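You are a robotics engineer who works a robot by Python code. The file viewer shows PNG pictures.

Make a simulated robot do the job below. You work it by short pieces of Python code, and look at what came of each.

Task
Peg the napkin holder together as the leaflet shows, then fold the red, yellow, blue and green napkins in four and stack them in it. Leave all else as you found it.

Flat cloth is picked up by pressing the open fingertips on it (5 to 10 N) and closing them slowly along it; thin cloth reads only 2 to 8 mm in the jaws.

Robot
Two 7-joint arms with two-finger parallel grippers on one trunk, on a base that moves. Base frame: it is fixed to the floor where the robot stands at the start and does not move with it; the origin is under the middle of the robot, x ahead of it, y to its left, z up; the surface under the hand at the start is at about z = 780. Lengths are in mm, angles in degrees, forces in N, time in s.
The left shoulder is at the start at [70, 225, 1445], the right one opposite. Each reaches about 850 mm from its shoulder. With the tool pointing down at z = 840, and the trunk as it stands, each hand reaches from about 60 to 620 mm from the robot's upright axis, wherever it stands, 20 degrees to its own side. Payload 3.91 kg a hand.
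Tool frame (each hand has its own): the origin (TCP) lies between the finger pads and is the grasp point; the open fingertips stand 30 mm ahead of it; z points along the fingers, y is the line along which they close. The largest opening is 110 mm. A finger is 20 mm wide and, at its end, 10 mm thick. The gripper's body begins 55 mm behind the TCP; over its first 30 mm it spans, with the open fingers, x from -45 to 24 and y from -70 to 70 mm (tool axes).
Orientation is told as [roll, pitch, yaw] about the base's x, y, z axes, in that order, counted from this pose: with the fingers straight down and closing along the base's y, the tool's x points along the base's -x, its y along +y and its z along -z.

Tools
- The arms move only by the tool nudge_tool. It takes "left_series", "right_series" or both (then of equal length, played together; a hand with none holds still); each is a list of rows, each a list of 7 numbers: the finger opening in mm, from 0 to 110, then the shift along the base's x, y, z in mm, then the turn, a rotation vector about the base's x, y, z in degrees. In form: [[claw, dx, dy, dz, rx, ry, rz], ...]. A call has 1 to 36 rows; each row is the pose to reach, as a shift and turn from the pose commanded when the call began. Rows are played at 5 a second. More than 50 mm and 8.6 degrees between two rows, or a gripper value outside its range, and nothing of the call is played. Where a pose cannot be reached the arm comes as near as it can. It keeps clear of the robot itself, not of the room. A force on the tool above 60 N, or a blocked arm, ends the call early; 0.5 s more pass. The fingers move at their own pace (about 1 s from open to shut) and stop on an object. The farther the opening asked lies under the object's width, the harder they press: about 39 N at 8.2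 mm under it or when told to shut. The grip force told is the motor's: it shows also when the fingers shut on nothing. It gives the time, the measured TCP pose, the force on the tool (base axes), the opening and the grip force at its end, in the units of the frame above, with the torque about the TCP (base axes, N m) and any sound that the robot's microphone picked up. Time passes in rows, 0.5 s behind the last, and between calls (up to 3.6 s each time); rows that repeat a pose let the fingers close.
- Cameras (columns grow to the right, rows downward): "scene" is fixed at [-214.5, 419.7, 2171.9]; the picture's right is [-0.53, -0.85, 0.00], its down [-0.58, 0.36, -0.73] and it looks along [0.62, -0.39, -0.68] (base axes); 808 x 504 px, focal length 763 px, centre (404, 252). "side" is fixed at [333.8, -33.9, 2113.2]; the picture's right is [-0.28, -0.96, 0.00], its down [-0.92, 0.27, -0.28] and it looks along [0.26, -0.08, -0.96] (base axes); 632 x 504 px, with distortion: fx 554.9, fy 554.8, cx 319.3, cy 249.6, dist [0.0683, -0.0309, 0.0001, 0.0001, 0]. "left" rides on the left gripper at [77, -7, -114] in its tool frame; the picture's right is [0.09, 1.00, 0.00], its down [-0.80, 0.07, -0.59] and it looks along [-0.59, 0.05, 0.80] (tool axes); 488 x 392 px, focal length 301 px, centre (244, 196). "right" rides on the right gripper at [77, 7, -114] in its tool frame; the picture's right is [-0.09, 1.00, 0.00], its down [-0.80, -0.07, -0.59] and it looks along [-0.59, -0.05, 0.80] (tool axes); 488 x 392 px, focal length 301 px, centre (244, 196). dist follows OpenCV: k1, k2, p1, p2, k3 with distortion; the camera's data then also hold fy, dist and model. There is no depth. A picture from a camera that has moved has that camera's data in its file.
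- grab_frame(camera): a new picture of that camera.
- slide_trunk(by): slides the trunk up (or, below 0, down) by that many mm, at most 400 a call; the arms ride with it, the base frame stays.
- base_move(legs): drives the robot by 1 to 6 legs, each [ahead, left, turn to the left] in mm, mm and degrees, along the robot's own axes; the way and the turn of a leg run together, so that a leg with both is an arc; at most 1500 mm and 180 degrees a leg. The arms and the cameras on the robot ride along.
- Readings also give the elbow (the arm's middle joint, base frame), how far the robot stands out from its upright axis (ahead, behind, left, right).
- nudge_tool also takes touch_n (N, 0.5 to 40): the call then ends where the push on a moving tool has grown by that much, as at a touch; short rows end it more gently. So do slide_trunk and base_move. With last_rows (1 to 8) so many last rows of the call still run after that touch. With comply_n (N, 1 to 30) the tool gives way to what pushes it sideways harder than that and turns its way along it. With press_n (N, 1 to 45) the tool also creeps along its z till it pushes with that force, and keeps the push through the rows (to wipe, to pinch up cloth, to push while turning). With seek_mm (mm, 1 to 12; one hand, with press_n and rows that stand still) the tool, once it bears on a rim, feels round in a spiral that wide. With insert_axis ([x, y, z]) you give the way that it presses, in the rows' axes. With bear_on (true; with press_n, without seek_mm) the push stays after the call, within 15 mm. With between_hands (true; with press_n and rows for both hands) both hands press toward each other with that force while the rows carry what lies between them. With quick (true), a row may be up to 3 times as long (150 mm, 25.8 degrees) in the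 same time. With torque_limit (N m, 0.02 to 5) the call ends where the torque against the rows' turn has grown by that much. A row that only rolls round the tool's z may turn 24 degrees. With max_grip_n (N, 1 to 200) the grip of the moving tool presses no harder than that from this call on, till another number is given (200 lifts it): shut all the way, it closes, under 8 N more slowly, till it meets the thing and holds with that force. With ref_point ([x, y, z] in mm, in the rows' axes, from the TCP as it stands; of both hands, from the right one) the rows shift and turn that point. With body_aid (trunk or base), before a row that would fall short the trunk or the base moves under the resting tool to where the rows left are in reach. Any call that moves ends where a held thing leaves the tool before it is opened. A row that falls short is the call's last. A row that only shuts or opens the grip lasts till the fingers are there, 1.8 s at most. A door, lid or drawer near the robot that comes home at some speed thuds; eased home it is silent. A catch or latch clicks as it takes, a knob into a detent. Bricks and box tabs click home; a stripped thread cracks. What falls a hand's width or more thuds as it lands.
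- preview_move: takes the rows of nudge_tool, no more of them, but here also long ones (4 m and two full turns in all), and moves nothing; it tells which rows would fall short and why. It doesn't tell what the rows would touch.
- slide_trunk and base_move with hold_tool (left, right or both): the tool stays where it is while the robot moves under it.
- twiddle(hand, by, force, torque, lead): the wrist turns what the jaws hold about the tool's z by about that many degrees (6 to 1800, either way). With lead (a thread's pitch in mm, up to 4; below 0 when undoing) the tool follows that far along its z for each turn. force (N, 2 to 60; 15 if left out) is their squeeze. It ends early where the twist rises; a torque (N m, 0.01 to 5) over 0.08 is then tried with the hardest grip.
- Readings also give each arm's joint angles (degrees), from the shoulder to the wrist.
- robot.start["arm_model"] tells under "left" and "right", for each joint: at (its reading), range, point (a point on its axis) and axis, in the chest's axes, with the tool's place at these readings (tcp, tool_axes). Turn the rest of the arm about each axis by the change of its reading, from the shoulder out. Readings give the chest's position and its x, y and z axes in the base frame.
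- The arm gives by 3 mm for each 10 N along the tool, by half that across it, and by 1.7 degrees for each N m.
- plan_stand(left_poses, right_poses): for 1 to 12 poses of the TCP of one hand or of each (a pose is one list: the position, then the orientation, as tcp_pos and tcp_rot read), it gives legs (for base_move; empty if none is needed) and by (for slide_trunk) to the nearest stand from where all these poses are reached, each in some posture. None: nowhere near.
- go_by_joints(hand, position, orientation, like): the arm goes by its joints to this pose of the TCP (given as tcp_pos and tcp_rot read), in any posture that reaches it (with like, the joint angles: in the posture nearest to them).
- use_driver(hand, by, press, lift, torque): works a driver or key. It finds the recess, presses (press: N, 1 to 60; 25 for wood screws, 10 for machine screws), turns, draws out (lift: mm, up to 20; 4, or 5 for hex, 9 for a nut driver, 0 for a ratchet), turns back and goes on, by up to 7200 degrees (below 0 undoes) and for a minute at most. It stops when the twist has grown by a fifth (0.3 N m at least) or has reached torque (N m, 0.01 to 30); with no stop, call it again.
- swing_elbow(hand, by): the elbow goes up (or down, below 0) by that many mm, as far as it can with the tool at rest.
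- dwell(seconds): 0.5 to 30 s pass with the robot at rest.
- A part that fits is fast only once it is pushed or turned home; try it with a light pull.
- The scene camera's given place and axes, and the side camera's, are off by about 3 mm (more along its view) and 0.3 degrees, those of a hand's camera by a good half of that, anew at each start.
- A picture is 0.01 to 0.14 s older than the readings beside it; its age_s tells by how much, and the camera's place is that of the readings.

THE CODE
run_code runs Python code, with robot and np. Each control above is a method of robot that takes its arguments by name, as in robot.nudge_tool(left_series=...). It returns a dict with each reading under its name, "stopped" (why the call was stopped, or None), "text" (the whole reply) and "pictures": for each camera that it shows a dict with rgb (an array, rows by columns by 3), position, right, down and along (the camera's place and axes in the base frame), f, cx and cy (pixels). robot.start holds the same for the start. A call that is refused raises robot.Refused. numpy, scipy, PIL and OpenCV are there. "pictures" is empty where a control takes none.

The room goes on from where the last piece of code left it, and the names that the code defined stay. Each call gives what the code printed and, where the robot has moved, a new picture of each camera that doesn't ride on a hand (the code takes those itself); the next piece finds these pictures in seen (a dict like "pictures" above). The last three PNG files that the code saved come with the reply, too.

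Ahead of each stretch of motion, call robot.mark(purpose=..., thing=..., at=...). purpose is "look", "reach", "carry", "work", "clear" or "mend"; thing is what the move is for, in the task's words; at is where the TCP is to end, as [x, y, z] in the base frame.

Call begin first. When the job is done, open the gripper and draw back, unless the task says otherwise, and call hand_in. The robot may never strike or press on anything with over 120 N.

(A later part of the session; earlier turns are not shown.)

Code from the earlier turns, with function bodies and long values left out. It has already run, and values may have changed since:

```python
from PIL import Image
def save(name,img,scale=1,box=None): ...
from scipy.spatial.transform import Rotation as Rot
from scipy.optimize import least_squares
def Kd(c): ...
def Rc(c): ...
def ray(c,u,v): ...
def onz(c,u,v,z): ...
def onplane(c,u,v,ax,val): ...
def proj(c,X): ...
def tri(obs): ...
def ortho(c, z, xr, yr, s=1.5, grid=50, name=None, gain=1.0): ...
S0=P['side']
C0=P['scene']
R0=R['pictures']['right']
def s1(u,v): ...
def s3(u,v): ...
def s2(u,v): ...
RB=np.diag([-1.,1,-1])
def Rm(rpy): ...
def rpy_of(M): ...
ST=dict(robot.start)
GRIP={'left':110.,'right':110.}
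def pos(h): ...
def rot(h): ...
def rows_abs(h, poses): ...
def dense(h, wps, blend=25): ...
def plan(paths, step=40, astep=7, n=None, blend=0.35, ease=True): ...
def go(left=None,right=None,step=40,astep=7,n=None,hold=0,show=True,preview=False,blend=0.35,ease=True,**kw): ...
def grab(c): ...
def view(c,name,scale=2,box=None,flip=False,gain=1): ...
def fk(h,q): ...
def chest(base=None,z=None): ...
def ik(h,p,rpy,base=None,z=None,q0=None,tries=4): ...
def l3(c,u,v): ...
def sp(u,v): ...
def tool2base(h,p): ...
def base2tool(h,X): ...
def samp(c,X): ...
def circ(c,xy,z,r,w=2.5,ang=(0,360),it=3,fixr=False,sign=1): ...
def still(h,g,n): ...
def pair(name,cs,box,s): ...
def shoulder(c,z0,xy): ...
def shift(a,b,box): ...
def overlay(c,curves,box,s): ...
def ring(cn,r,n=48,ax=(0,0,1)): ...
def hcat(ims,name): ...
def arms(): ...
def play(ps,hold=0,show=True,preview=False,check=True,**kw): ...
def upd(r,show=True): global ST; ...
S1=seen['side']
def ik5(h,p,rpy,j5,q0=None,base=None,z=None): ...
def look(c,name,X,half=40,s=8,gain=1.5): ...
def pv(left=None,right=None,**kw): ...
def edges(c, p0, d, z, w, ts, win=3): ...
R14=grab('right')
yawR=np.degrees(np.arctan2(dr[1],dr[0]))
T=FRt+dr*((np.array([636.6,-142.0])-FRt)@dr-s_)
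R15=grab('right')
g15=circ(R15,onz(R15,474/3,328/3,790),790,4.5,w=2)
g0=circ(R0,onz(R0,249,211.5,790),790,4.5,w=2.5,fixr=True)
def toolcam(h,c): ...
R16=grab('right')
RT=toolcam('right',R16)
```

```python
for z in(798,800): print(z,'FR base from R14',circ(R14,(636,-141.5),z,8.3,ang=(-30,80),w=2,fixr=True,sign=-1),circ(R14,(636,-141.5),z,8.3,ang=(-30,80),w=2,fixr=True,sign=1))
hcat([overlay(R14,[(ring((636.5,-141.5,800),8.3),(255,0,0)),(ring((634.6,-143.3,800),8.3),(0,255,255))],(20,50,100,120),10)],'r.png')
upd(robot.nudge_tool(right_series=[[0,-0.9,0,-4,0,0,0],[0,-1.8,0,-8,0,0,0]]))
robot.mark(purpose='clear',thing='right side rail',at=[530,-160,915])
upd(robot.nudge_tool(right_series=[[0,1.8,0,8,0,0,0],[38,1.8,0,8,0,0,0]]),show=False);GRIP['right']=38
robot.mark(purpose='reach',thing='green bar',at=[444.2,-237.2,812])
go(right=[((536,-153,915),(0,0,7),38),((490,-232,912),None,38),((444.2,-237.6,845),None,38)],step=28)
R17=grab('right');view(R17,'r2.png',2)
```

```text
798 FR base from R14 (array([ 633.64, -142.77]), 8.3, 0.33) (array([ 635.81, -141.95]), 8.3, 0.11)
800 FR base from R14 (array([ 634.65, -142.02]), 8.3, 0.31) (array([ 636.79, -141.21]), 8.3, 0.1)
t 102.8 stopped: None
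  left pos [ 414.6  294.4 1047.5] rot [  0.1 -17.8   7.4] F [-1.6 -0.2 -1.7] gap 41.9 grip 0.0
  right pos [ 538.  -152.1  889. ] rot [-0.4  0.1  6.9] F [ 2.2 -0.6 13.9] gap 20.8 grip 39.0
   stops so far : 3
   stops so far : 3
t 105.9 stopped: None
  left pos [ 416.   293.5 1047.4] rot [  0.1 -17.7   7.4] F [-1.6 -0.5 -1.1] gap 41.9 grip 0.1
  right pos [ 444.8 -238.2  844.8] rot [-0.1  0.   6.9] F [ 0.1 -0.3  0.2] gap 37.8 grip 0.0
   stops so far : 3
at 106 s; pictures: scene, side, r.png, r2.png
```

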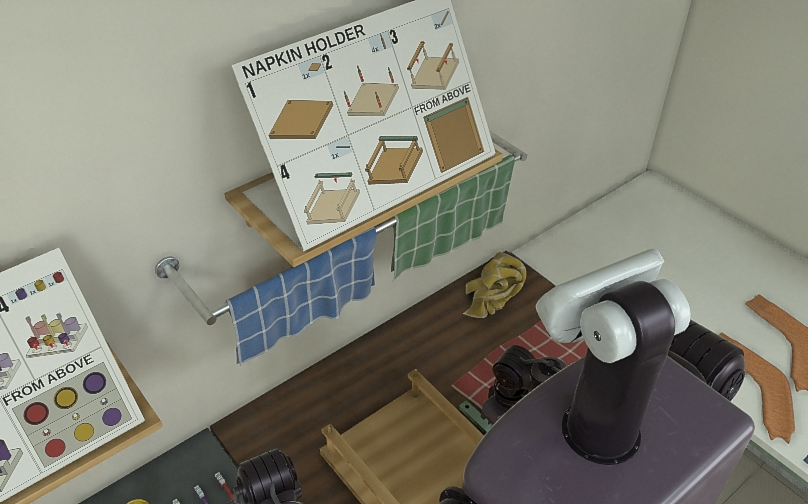

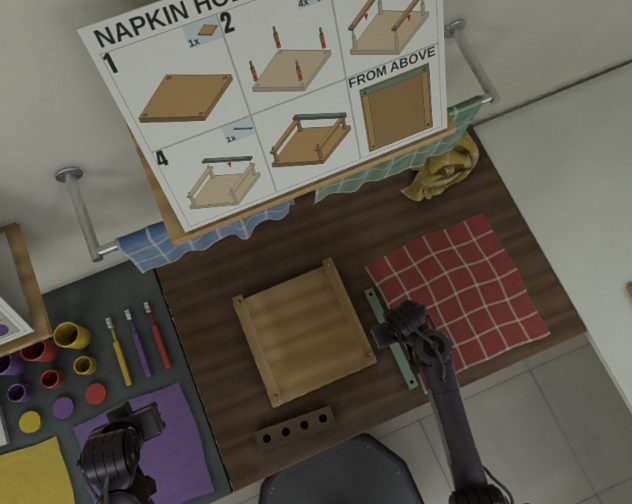

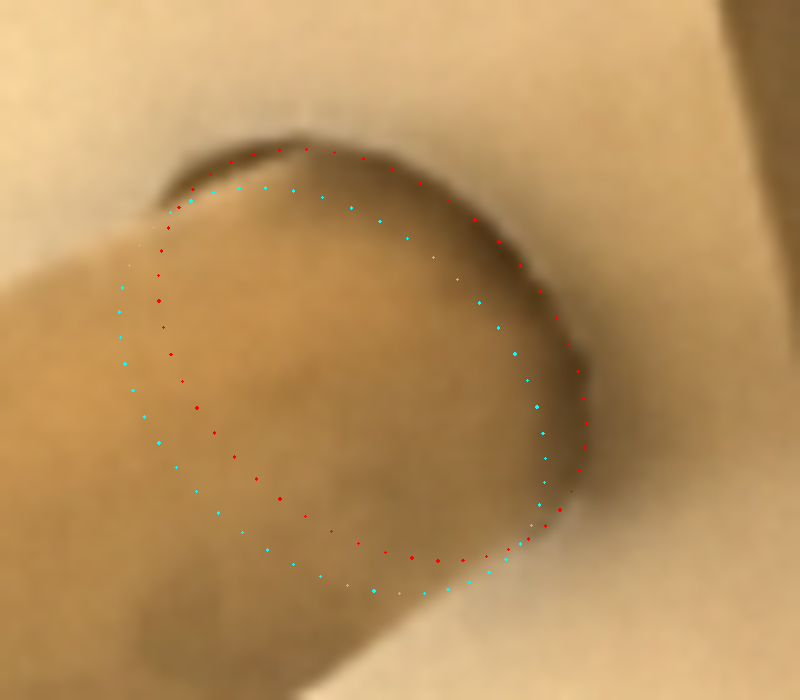

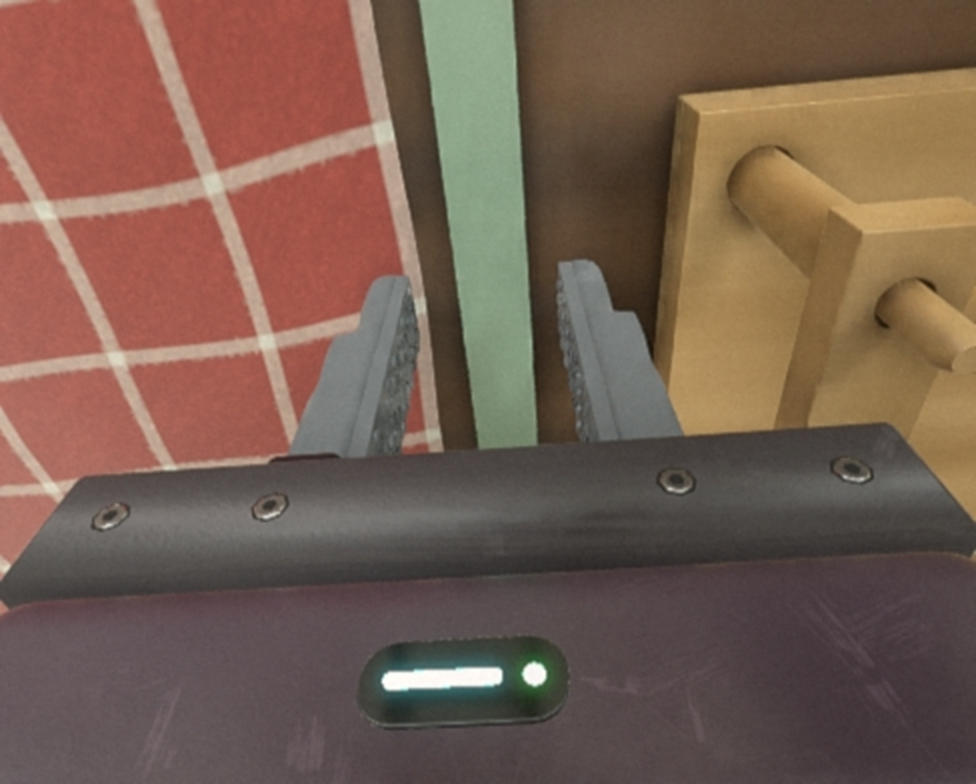

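```python
go(right=[((444.2,-237.3,813),(0,0,7),38)],step=16,show=False,hold=1)
r=upd(robot.nudge_tool(right_series=[[0,0,0,0,0,0,0]]));GRIP['right']=0
pg=pos('right');rg=rot('right');d7=np.array([np.cos(np.radians(7)),np.sin(np.radians(7))])
s_=(np.array([444.2,-237.7])-pg[:2])@d7+111.65
yg=-83.1;hd=np.array([np.cos(np.radians(yg)),np.sin(np.radians(yg))]);T=np.array([636.0,-141.4])-s_*hd;print(s_,T)
robot.mark(purpose='carry',thing='green bar',at=[T[0],T[1],902])
go(right=[((445,-240,880),(rg[0],rg[1],7),0),((462,-230,942),(rg[0],rg[1],-2),0),((575,-90,946),(rg[0],rg[1],-72),0),((T[0],T[1],928),(0,rg[1],yg),0)],step=30)
R18=grab('right');view(R18,'r.png',2);arms()
```

```text
stops so far : 3
t 107.8 stopped: None
  left pos [ 415.9  293.5 1047.5] rot [  0.1 -17.7   7.4] F [-1.8 -0.5 -1.1] gap 41.9 grip 0.0
  right pos [ 444.3 -237.3  812.4] rot [-0.1  0.1  7. ] F [ 0.7 -1.5 -0.7] gap 20.8 grip 39.1
   left_mean force : [-1.79, -0.47, -1.12]
   right_mean force : [0.64, -1.57, -0.76]
   stops so far : 3
111.5019976474738 [622.60450248 -30.7055732 ]
t 113.0 stopped: None
  left pos [ 415.8  294.4 1047.3] rot [  0.1 -17.7   7.4] F [-1.7 -0.8 -0.4] gap 41.9 grip 0.1
  right pos [622.1 -30.8 927.9] rot [  0.1   0.1 -83.1] F [ 0.2 -1.  -0.7] gap 20.8 grip 38.9
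   stops so far : 3
left [-8.4, -7.3, 10.5, 121.9, -22.9, -95.0, 10.4] elbow [31.0, 195.0, 1112.0]
right [34.3, -9.7, -10.2, 48.8, 19.3, -83.6, 85.0] elbow [281.0, -138.0, 1177.0]
chest [14.3, 1.5, 1409.5] base [4.4, -1.9, 7.3] out [660.0, 260.0, 300.0, 290.0]
at 113 s; pictures: scene, side, r.png
```

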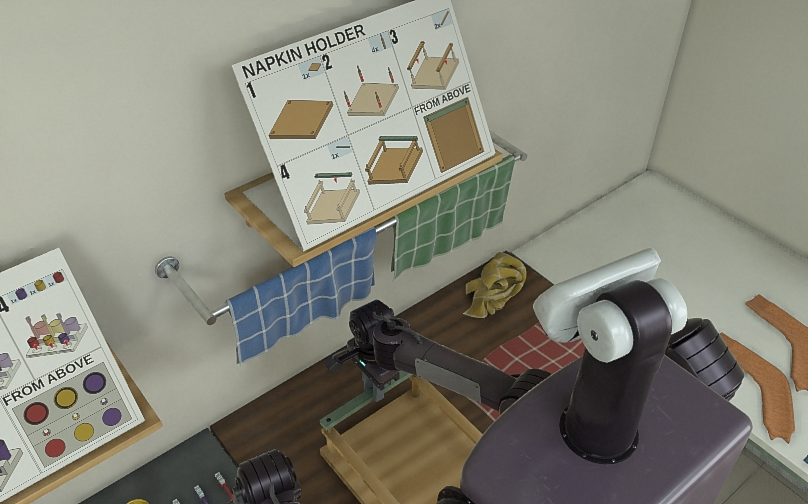

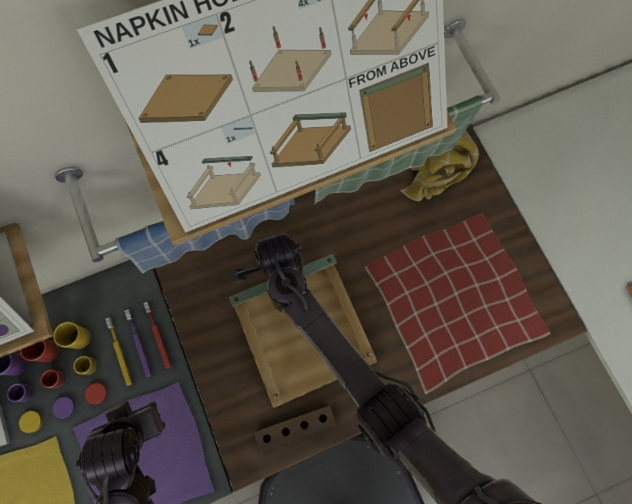

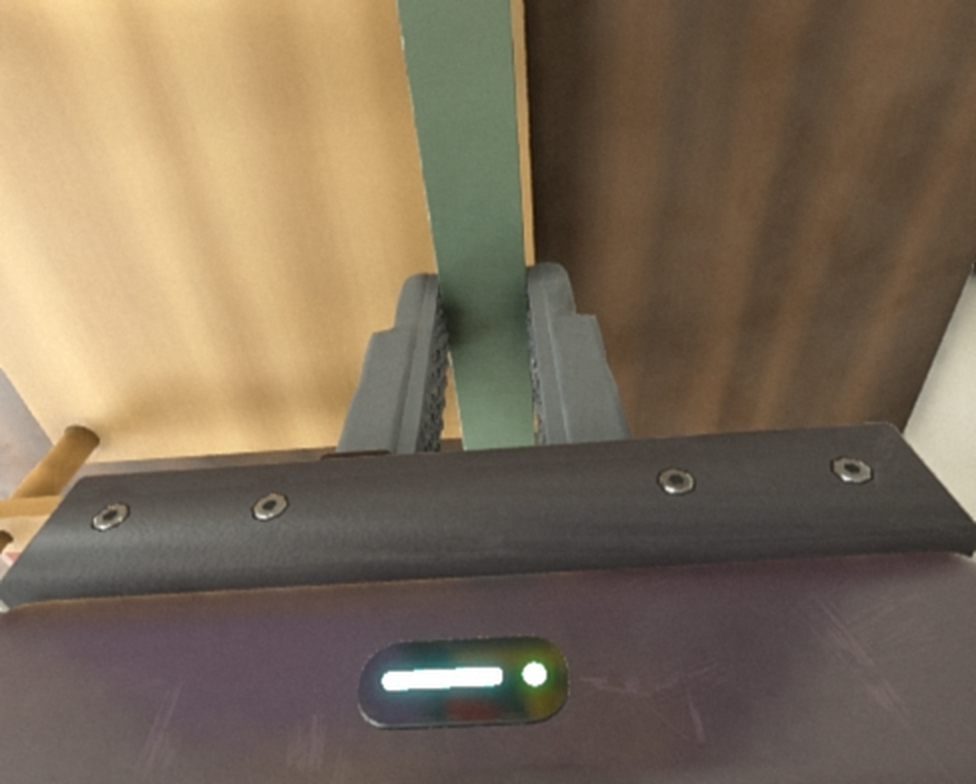

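```python
robot.mark(purpose='work',thing='green bar',at=[T[0],T[1],901.5])
go(right=[((622.0,T[1],924),(0,0.1,yg),0),((622.0,T[1],901),None,0),((619.5,T[1]-1,889),None,0)],step=4,ease=False,blend=0.1,touch_n=7)
print(ST['right_moment'])
look('side','s1.png',[(607,77,885),(634,-146,885)],25,12)
look('scene','s2.png',[(608,86,870),(636,-138,870)],30,8)
```

```text
t 115.4 stopped: stopped in row 10 (right hand): the force on the tool changed by as much as was asked; the commanded pose now lies on the row's line, as far along as the tool got
  left pos [ 416.3  294.5 1047.2] rot [  0.1 -17.7   7.4] F [-0.4 -0.5 -1.2] gap 41.9 grip 0.0
  right pos [622.7 -30.2 901.3] rot [  0.    0.1 -83.1] F [ 1.3 -0.1  0. ] gap 20.8 grip 39.0
   stops so far : 3
[0.08, 0.18, 0.1]
at 116 s; pictures: scene, side, s1.png, s2.png
```

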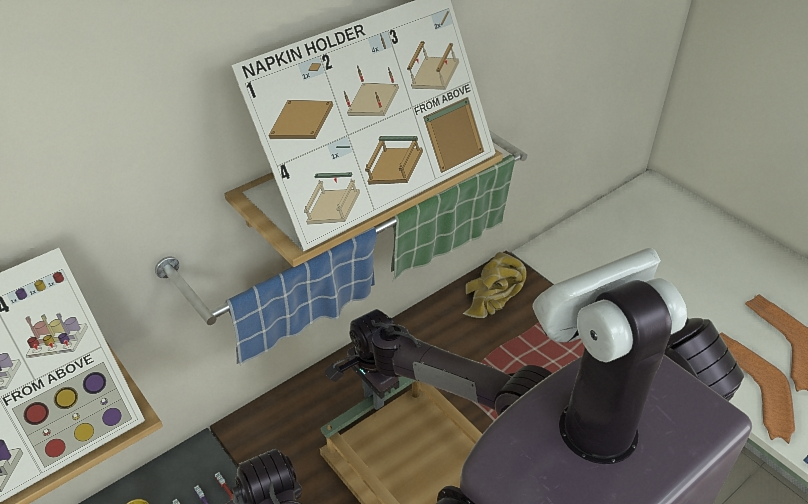

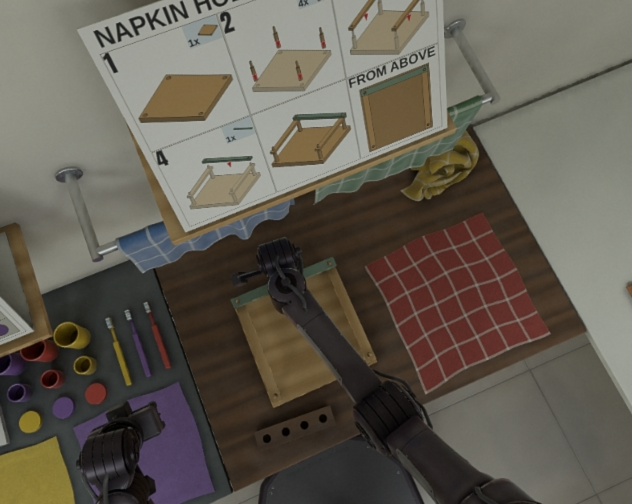

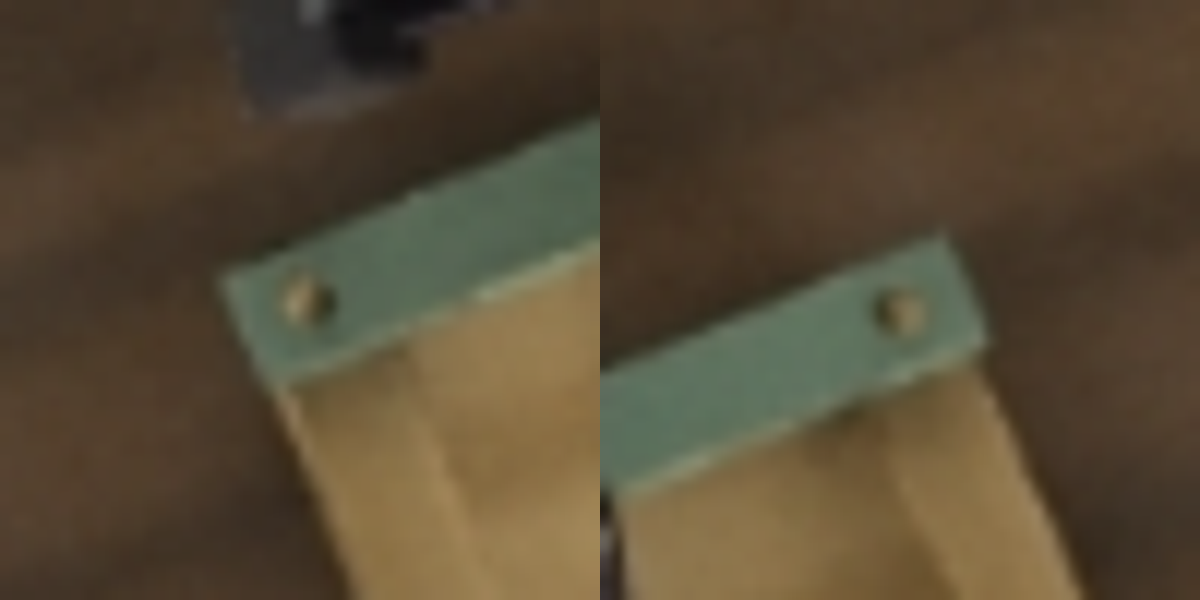

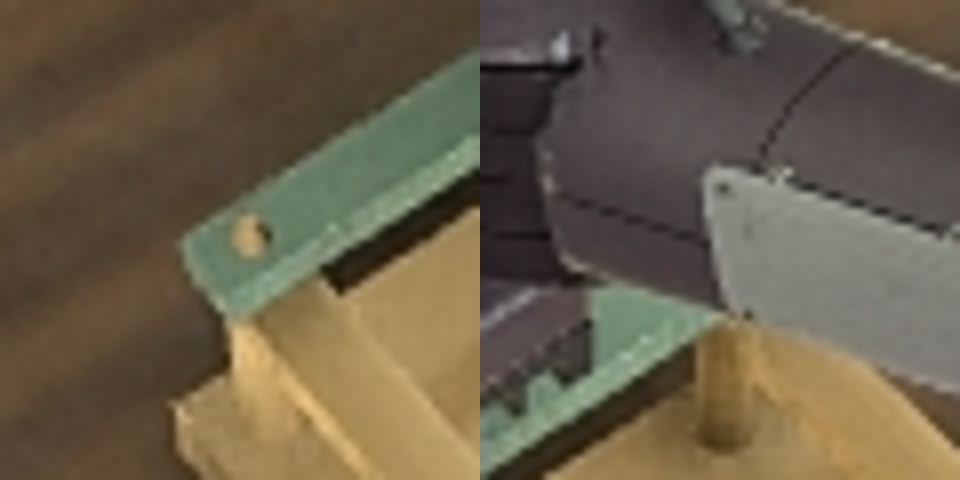

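```python
upd(robot.nudge_tool(right_series=[[0,-0.9,-0.3,-4,0,0,0],[0,-1.8,-0.6,-8,0,0,0]]))
robot.mark(purpose='clear',thing='green bar',at=[440,-170,1000])
upd(robot.nudge_tool(right_series=[[0,1.8,0.6,8,0,0,0],[40,1.8,0.6,8,0,0,0]]),show=False);GRIP['right']=40
go(right=[((621,-32,940),(0,0,-83),40),((560,-90,965),(0,0,-70),40),((430,-170,1000),(0,0,-38),45)],step=36)
TH=7.0;RZ=Rot.from_euler('z',TH,degrees=True).as_matrix()
def W(u,v,z): return RZ@np.array([u,v,z],float)
def UV(p): return RZ.T@np.array(p,float)
def O(yaw=0,tu=0,tv=0):
    # yaw relative to the table; tu: fingers lean toward +u (deg); tv: fingers lean toward +v
    return RZ@Rot.from_rotvec(np.radians([tv,-tu,0])).as_matrix()@Rot.from_euler('z',yaw,degrees=True).as_matrix()@RB
def tcam(c):
    d=dict(c);d['position']=UV(c['position'])
    for k in('right','down','along'): d[k]=UV(c[k])
    return d
def state():
    for h in('left','right'): print(h,'uvz',UV(pos(h)).round(1),'rot',rot(h),'gap',ST[h+'_finger_gap'],'F',np.round(UV(ST[h+'_contact_force']),1),'q',np.round(ST[h+'_joint angles']).astype(int).tolist())
    b=ST['robot x, y, heading'];print('base uv',UV([b[0],b[1],0])[:2].round(0),'heading',b[2],'chest z',ST['chest position'][2])
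state()
S2=grab('side');C2=grab('scene')
ortho(tcam(S2),780,(200,870),(-780,200),1.5,name='o1.png',gain=1.6)
```

```text
t 116.2 stopped: None
  left pos [ 414.3  294.6 1047.7] rot [  0.  -17.8   7.4] F [-0.4 -0.9 -1.1] gap 41.9 grip 0.1
  right pos [622.3 -30.2 901.1] rot [  0.3   0.1 -83. ] F [ 0.4 -0.1 13.5] gap 20.8 grip 38.7
   stops so far : 3
   stops so far : 3
t 120.2 stopped: None
  left pos [ 415.9  293.8 1047.3] rot [  0.1 -17.7   7.4] F [-0.8  0.2  0.2] gap 41.9 grip 0.0
  right pos [ 430.  -170.  1000.2] rot [  0.3   0.  -38.3] F [-0.2  0.1 -0.5] gap 42.8 grip 0.0
   stops so far : 3
left uvz [ 448.6  240.9 1047.3] rot [  0.1 -17.7   7.4] gap 41.9 F [-0.8  0.3  0.2] q [-8, -7, 10, 122, -23, -95, 10]
right uvz [ 406.1 -221.1 1000.2] rot [  0.3   0.  -38.3] gap 42.8 F [-0.2  0.1 -0.5] q [-9, 1, -2, 116, 4, -106, 44]
base uv [ 4. -2.] heading 7.3 chest z 1409.9
at 120 s; pictures: scene, side, o1.png
```

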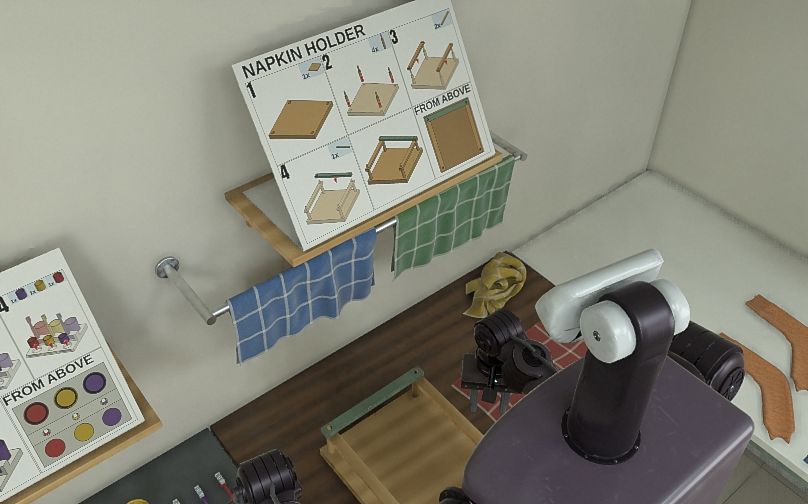

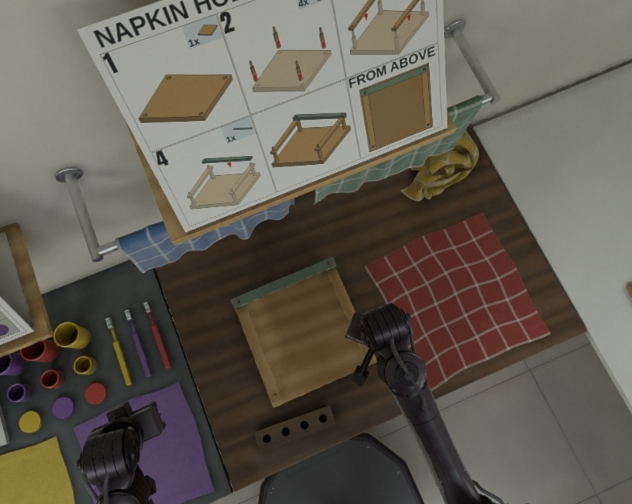

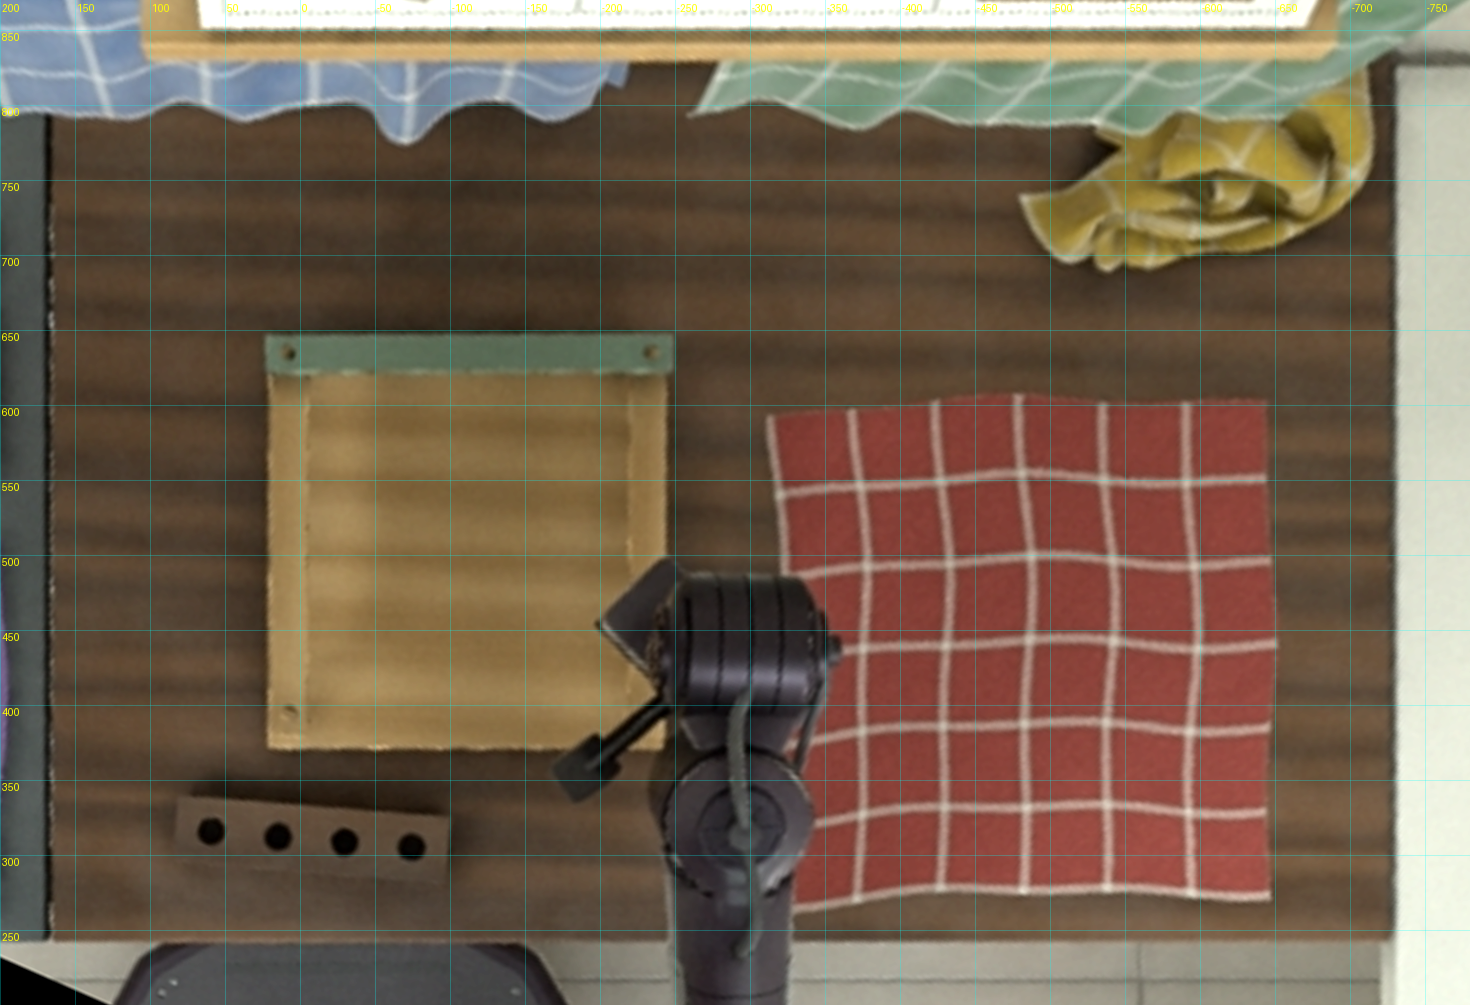

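```python
def wp(u,v,z,yaw=0,tu=0,tv=0,g=None): return (W(u,v,z),O(yaw,tu,tv),g)
def pvw(left=None,right=None,n=30):
    ps=plan({h:w for h,w in(('left',left),('right',right)) if w is not None},n=n,ease=False)
    return robot.preview_move(**{h+'_series':rows_abs(h,p) for h,p in ps.items()})['text'][:330]
dv=-70
for tilt in(0,10,18):
  print('tilt',tilt)
  # left far (camera forward), right near (camera back)
  print(' Lfar',pvw(left=[wp(420,170,900,-80,10),wp(420,dv+100,860,-170,-tilt),wp(420,dv,812,-180,-tilt)],right=[wp(330,-230,900,-20,10),wp(290,dv-100,860,0,tilt),wp(290,dv,812,0,tilt)]))
  # right far (camera forward), left near
  print(' Rfar',pvw(right=[wp(420,-230,880,60,10),wp(420,dv-100,860,170,-tilt),wp(420,dv,812,180,-tilt)],left=[wp(330,170,900,0,10),wp(290,dv+100,860,0,tilt),wp(290,dv,812,0,tilt)]))
  print(' side by side',pvw(right=[wp(420,-230,880,40,10),wp(440,-150,860,90,0,tilt),wp(440,-65,830,90,0,tilt)],left=[wp(420,200,900,-40,10),wp(440,150,860,-90,0,-tilt),wp(440,65,830,-90,0,-tilt)]))
```

```text
tilt 0
 Lfar left hand would fall short: row 30 (row 30: the arm would meet the other arm; short by 21.0 mm and 203.0 degrees; another posture of the arm reaches the last pose; with body_aid the robot looks for a place from which the rows are in reach)
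 Rfar left hand would fall short: row 30 (row 30: the arm would meet the other arm; short by 36.0 mm and 0.0 degrees; another posture of the arm reaches the last pose; with body_aid the robot looks for a place from which the rows are in reach)
right hand would fall short: row 24, 30 (row 24: the arm would meet the robot's body; short 
 side by side every row is in reach
tilt 10
 Lfar left hand would fall short: row 30 (row 30: the arm would meet the robot's body; short by 20.0 mm and 193.0 degrees; the last pose is in reach with the trunk moved by -50.0 mm; with body_aid the robot looks for a place from which the rows are in reach)
 Rfar right hand would fall short: row 29, 30 (row 29: the arm would meet the robot's body; short by 21.0 mm and 2.0 degrees; another posture of the arm reaches the last pose; with body_aid the robot looks for a place from which the rows are in reach)
 side by side every row is in reach
tilt 18
 Lfar left hand would fall short: row 29, 30 (row 29: the arm would meet the robot's body; short by 12.0 mm and 1.0 degrees; the last pose is in reach with the trunk moved by -100.0 mm; with body_aid the robot looks for a place from which the rows are in reach)
 Rfar right hand would fall short: row 29, 30 (row 29: the arm would meet the robot's body; short by 17.0 mm and 2.0 degrees; another posture of the arm reaches the last pose; with body_aid the robot looks for a place from which the rows are in reach)
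 side by side every row is in reach
at 120 s; pictures: scene, side
```

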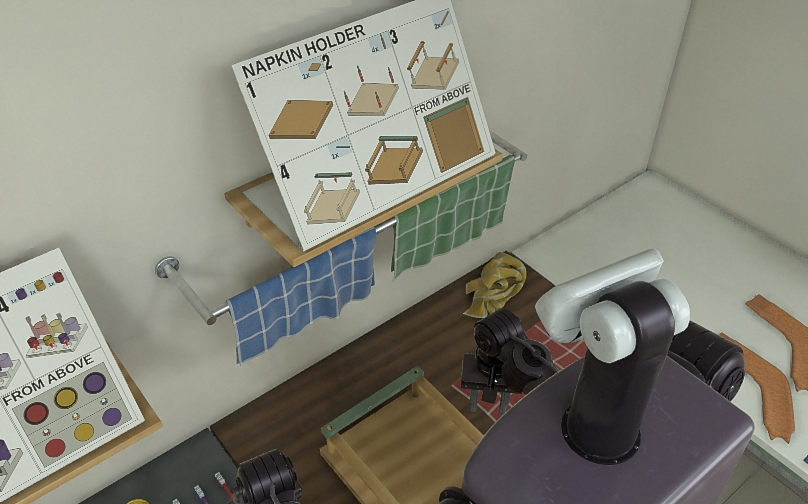

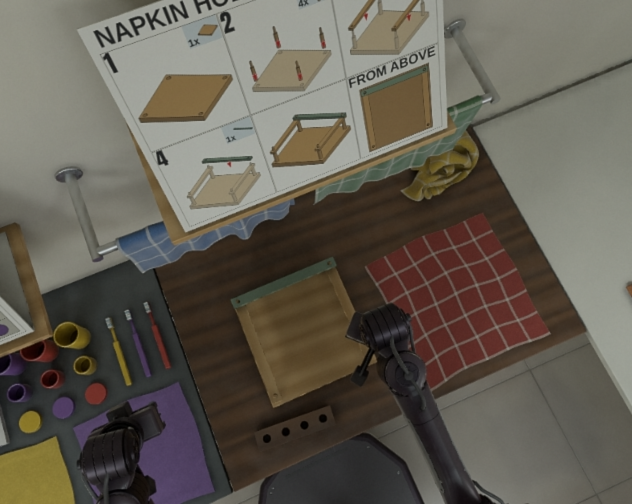

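```python
GS=[((656.7,224.5,792),s1(116,421)),((687.5,-47.5,792),s1(543,252)),((743.4,-262.5,792),s1(852,76)),((555,-223.6,792),s1(883,377)),((628,-232,781),s1(861,266)),((386.3,53,800),s1(511,789)),((414,-168.8,800),s1(867,630)),((607.8,82,800),s1(371,431)),((636,-141.6,800),s1(714,287)),((306.6,100.8,887),sp(285,610)),((312,-32,887),sp(995,358))]
GC=[((656.7,224.5,792),s3(352,1011)),((687.5,-47.5,792),s3(679,807)),((743.4,-262.5,792),s3(883,639)),((555,-223.6,792),s3(981,830)),((628,-232,781),s3(935,767)),((636,-141.6,800),s3(826,793))]
TIE=[((S0,97,258),s3(213,571)),((S0,493,99),s3(1152,82)),(s2(455,968),s3(461,395)),(s2(1583,512),s3(1086,72)),(s2(505,928),s3(493,364)),(s2(68,118),(C0,232,65.5)),(s2(1365,763),s3(969,551))]
def adj(c,p):
    Q=Rot.from_rotvec(np.radians(p[3:])).as_matrix();d=dict(c);d['position']=np.array(c['position'])+p[:3]
    for k in('right','down','along'): d[k]=Q@np.array(c[k])
    return d
def res(p):
    a=adj(S0,p[:6]);b=adj(C0,p[6:12]);r=[]
    for X,o in GS: r+=list((proj(a,np.array(X))-o[1:])/0.4)
    for X,o in GC: r+=list((proj(b,np.array(X))-o[1:])/0.4)
    for i,(o1,o2) in enumerate(TIE):
        X=p[12+3*i:15+3*i];r+=list((proj(a,X)-o1[1:])/0.7)+list((proj(b,X)-o2[1:])/0.7)
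    r+=list(p[:12]/np.array([4,4,6,.3,.3,.3]*2));return np.array(r)
s=least_squares(res,np.concatenate([np.zeros(12)]+[tri(t)[0] for t in TIE]))
PS,PC=s.x[:6],s.x[6:12];print(PS.round(2),PC.round(2),np.abs(s.fun).max().round(2))
print([UV(x).round(0).tolist() for x in s.x[12:].reshape(-1,3)])
def G(c):
    # picture with its camera in the table frame (u,v,z), corrected
    p=grab(c) if isinstance(c,str) else c
    if p['rgb'].shape[1]==632: p=adj(p,PS)
    elif p['rgb'].shape[1]==808: p=adj(p,PC)
    return tcam(p)
ortho(G(S1),780,(230,700),(-740,-250),2.2,name='o1.png',gain=1.6)
```

```text
[-0.89  2.89 -1.06  0.05 -0.07  0.07] [ 3.8  -1.41 -2.93 -0.36 -0.04  0.2 ] 3.13
[[682.0, 163.0, 1248.0], [686.0, -554.0, 1247.0], [623.0, 31.0, 1343.0], [624.0, -422.0, 1348.0], [628.0, 8.0, 1350.0], [777.0, 10.0, 1611.0], [742.0, -476.0, 779.0]]
at 120 s; pictures: o1.png
```

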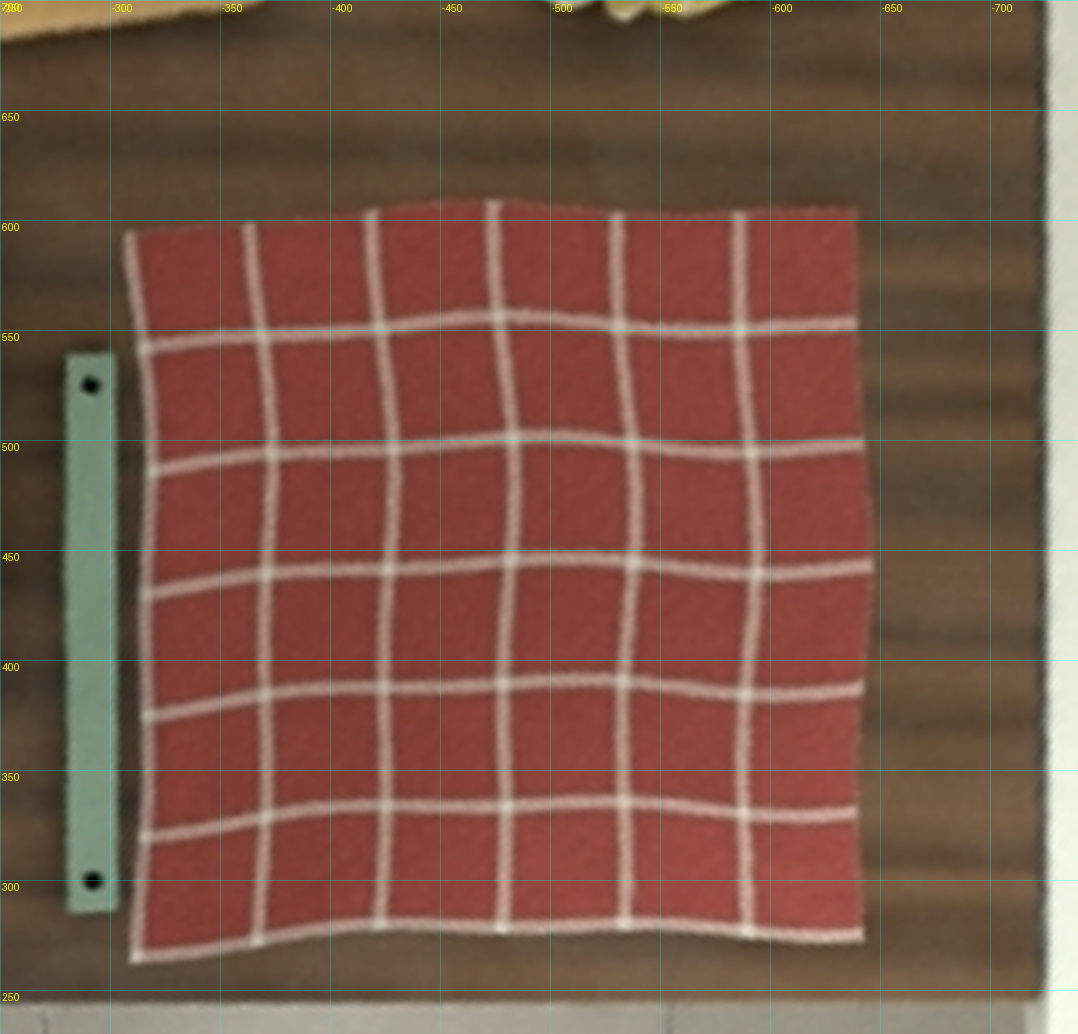

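```python
def drive(u,v,hd,**kw):
    b=ST['robot x, y, heading'];t=W(u,v,0)[:2]-np.array(b[:2]);a=np.radians(b[2]);dh=hd+TH-b[2]
    loc=np.array([np.cos(a)*t[0]+np.sin(a)*t[1],-np.sin(a)*t[0]+np.cos(a)*t[1]])
    # a leg with a turn is an arc: undo the arc's turning of the way
    th=np.radians(dh)
    if abs(th)>1e-3:
        A=np.array([[np.sin(th),-(1-np.cos(th))],[1-np.cos(th),np.sin(th)]])/th;loc=np.linalg.solve(A,loc)
    r=upd(robot.base_move(legs=[[float(loc[0]),float(loc[1]),float(dh)]],**kw),show=False)
    print('drive',r['stopped']);return r
robot.mark(purpose='reach',thing='red napkin',at=list(W(569,-322,810)))
drive(0,-392,0)
upd(robot.slide_trunk(by=-70),show=False);state()
print(pvw(left=[wp(500,-260,930,-55,8,0,40),wp(569,-322,850,-90,0,0,40),wp(569,-322,808,-90)],right=[wp(500,-620,895,25,0,0,40),wp(579,-625,850,90,0,0,40),wp(579,-625,808,90)]))
```

```text
stops so far : 3
drive None
   stops so far : 3
left uvz [ 445.7 -138.6  978.4] rot [  0.1 -17.8   7. ] gap 41.9 F [ 0.4  0.7 -0.7] q [-8, -7, 10, 122, -23, -95, 10]
right uvz [ 399.9 -599.6  931.1] rot [  0.    0.3 -38.6] gap 42.8 F [ 0.1 -0.5 -1.6] q [-9, 1, -2, 115, 3, -106, 44]
base uv [   3. -381.] heading 6.6 chest z 1340.0
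right hand would fall short: row 8, 9, 10, 11, 12, 13, 14, 15, 16, 17, 18, 19, 20, 21, 22, 23, 24, 25, 26, 27, 28, 29, 30 (row 8: the arm would meet the robot's body; short by 6.0 mm and 4.0 degrees; another posture of the arm reaches the last pose; with body_aid the robot looks for a place from which the rows are in reach)
at 124 s; pictures: scene, side
```

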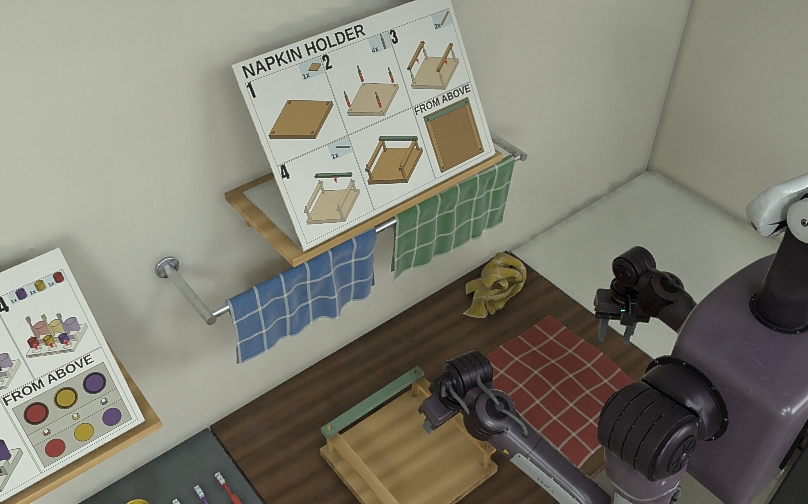

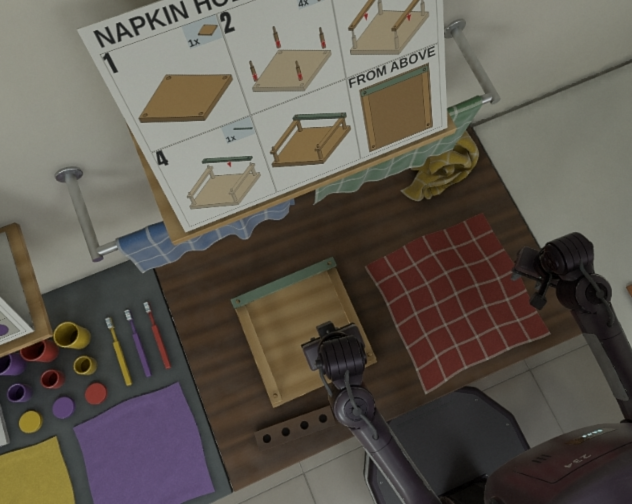

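```python
go(left=[wp(480,-220,955,-35,10,0,40),wp(530,-295,920,-65,4,0,40),wp(569,-322,845,-90,0,0,40)],
   right=[wp(470,-608,900,-12,14,0,40),wp(530,-618,872,40,8,0,40),wp(579,-625,845,90,0,0,40)],step=35,astep=7.5)
state()
def hands(name='h.png',s=1.7):
    global HL,HR
    HL=G('left');HR=G('right')
    hcat([Image.fromarray(c['rgb']).resize((int(488*s),int(392*s)),Image.LANCZOS) for c in(HL,HR)],name)
hands()
```

```text
Traceback (most recent call last):
  File "code67", line 2, in <module>
    go(left=[wp(480,-220,955,-35,10,0,40),wp(530,-295,920,-65,4,0,40),wp(569,-322,845,-90,0,0,40)],
    ~~^^^^^^^^^^^^^^^^^^^^^^^^^^^^^^^^^^^^^^^^^^^^^^^^^^^^^^^^^^^^^^^^^^^^^^^^^^^^^^^^^^^^^^^^^^^^^
  File "code5", line 71, in go
    return play(plan(paths,step,astep,n,blend,ease),hold,show,preview,**kw)
  File "code31", line 7, in play
    if not r['text'].startswith('every row is in reach'): raise RuntimeError(r['text'])
                                                          ^^^^^^^^^^^^^^^^^^^^^^^^^^^^^
RuntimeError: left hand would fall short: row 2, 3, 4, 5, 6, 7, 8, 9, 10, 11, 12, 13, 14, 15, 16 (row 2: the arm would meet the robot's body; short by 13.0 mm and 5.0 degrees; another posture of the arm reaches the last pose; with body_aid the robot looks for a place from which the rows are in reach)
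at 124 s; pictures: scene, side
```

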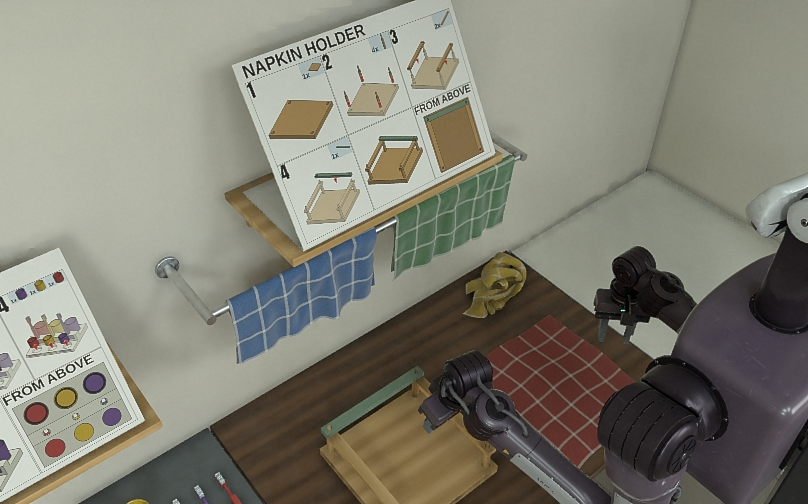

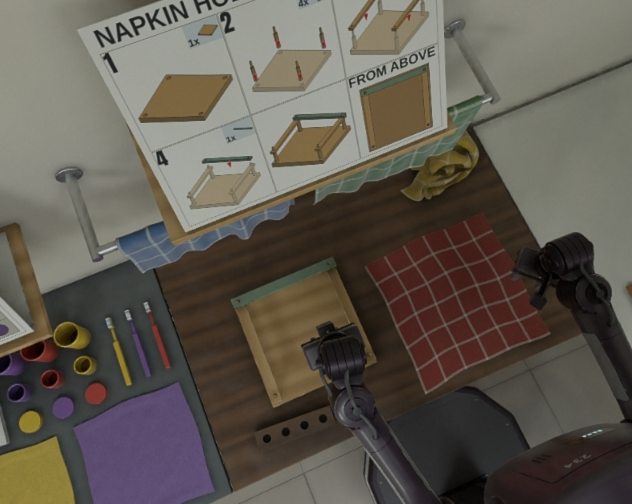

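```python
go(left=[wp(490,-215,955,-35,22,0,40),wp(535,-298,918,-68,8,0,40),wp(569,-322,845,-90,0,0,40)],
   right=[wp(470,-608,900,-12,14,0,40),wp(530,-618,872,40,8,0,40),wp(579,-625,845,90,0,0,40)],step=35,astep=7.5)
state()
def hands(name='h.png',s=1.7):
    global HL,HR
    HL=G('left');HR=G('right')
    hcat([Image.fromarray(c['rgb']).resize((int(488*s),int(392*s)),Image.LANCZOS) for c in(HL,HR)],name)
hands()
```

```text
t 129.5 stopped: None
  left pos [ 604.1 -250.2  844.3] rot [  0.1   0.  -82.8] F [0.4 0.1 1. ] gap 41.9 grip 0.1
  right pos [ 651.3 -550.   844. ] rot [ 0.2 -0.1 96.9] F [-1.6  0.   0.3] gap 39.8 grip 0.1
   stops so far : 3
left uvz [ 569.1 -322.   844.3] rot [  0.1   0.  -82.8] gap 41.9 F [0.4 0.1 1. ] q [34, -4, -18, 50, -42, -81, -30]
right uvz [ 579.4 -625.3  844. ] rot [ 0.2 -0.1 96.9] gap 39.8 F [-1.6  0.2  0.3] q [31, 8, 1, 53, -51, -81, -45]
base uv [   3. -381.] heading 6.6 chest z 1339.9
at 130 s; pictures: scene, side, h.png
```

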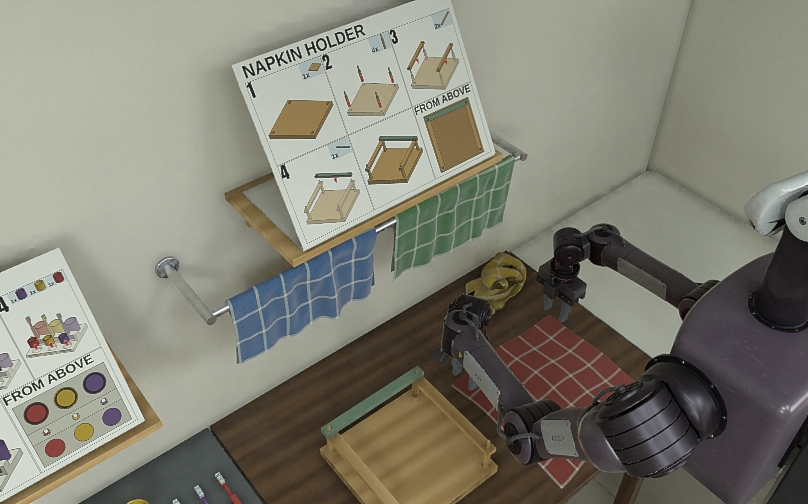

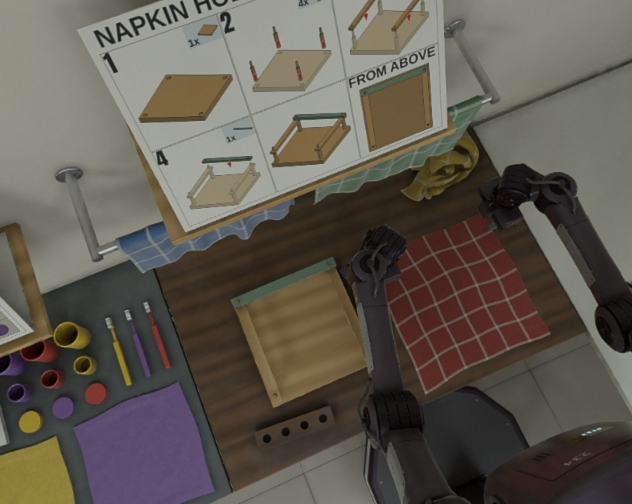

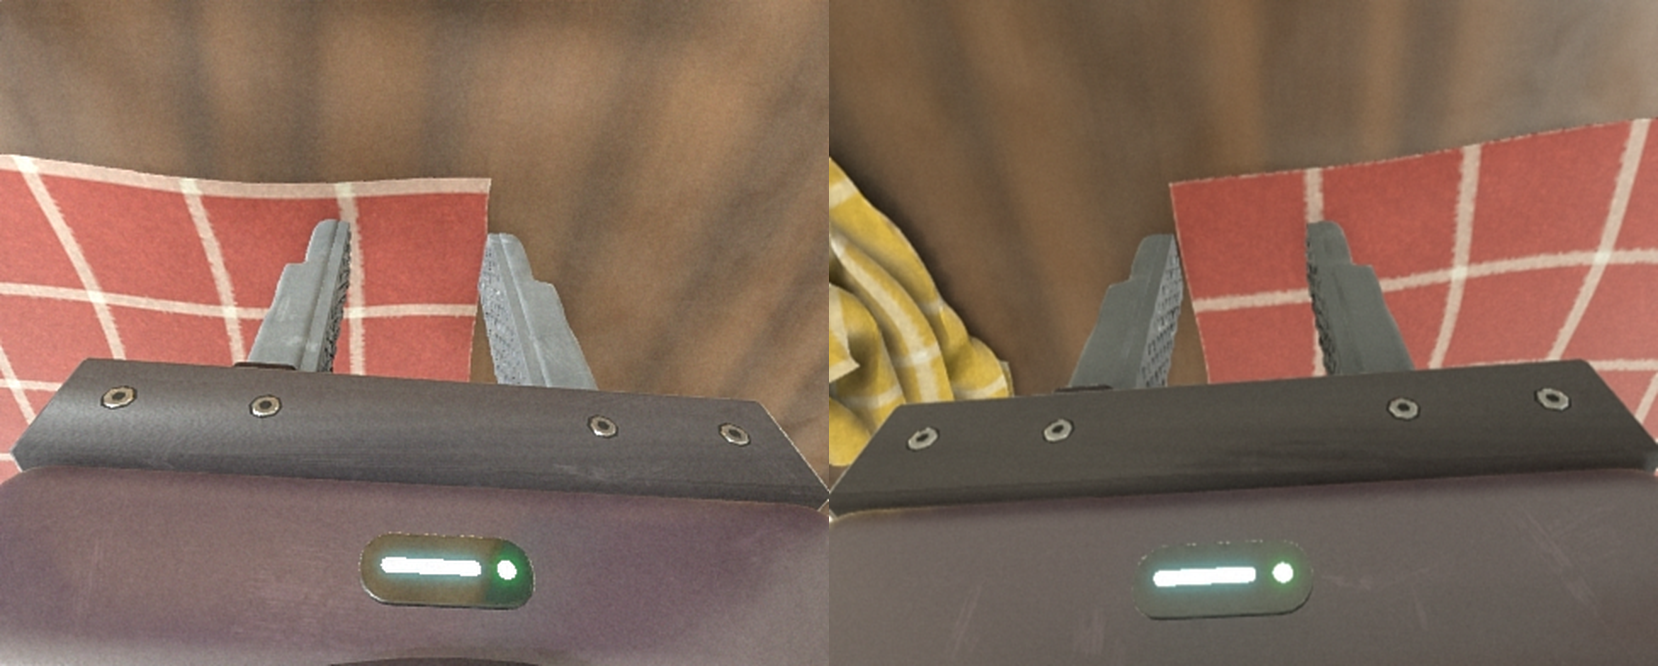

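```python
def hl(u,v,s=1.7): return (HL,u/s,v/s)
def hr(u,v,s=1.7): return (HR,(u-int(488*s))/s,v/s)
print(onz(*hl(490,179),780).round(1),onz(*hr(1170,184),780).round(1))
go(left=[wp(569,-322,812.5,-90,0,0,40)],right=[wp(579,-626,812.5,90,0,0,40)],step=16,show=False)
robot.mark(purpose='work',thing='red napkin',at=list(W(569,-322,810)))
def pinch(hs,g0,f=7,pre=3,stepg=5,shift=None):
    gs=[g0]*pre+list(np.arange(g0-stepg,0,-stepg))+[0,0]
    args={}
    for h in hs:
        rows=[]
        for g in gs:
            s=np.zeros(3) if shift is None else W(*shift[h])*(g0-g)/g0
            rows.append([float(g),*map(float,s),0,0,0])
        args[h+'_series']=rows;GRIP[h]=0
    r=upd(robot.nudge_tool(**args,press_n=f),show=False);print(r['stopped']);state();return r
pinch(['left','right'],40)
hands()
```

```text
[ 593.9 -305.9  780. ] [ 604.6 -639.5  780. ]
   stops so far : 3
   stops so far : 3
None
left uvz [ 570.7 -323.2  811.4] rot [  0.1  -0.1 -83.2] gap 1.8 F [ 0.7 -0.2  8.1] q [36, -4, -23, 41, -37, -73, -33]
right uvz [ 580.8 -625.7  811.2] rot [-0.6  0.  97. ] gap 1.8 F [0.3 0.3 5.9] q [32, 10, -6, 47, -44, -73, -47]
base uv [   3. -381.] heading 6.6 chest z 1340.1
at 134 s; pictures: scene, side, h.png
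```

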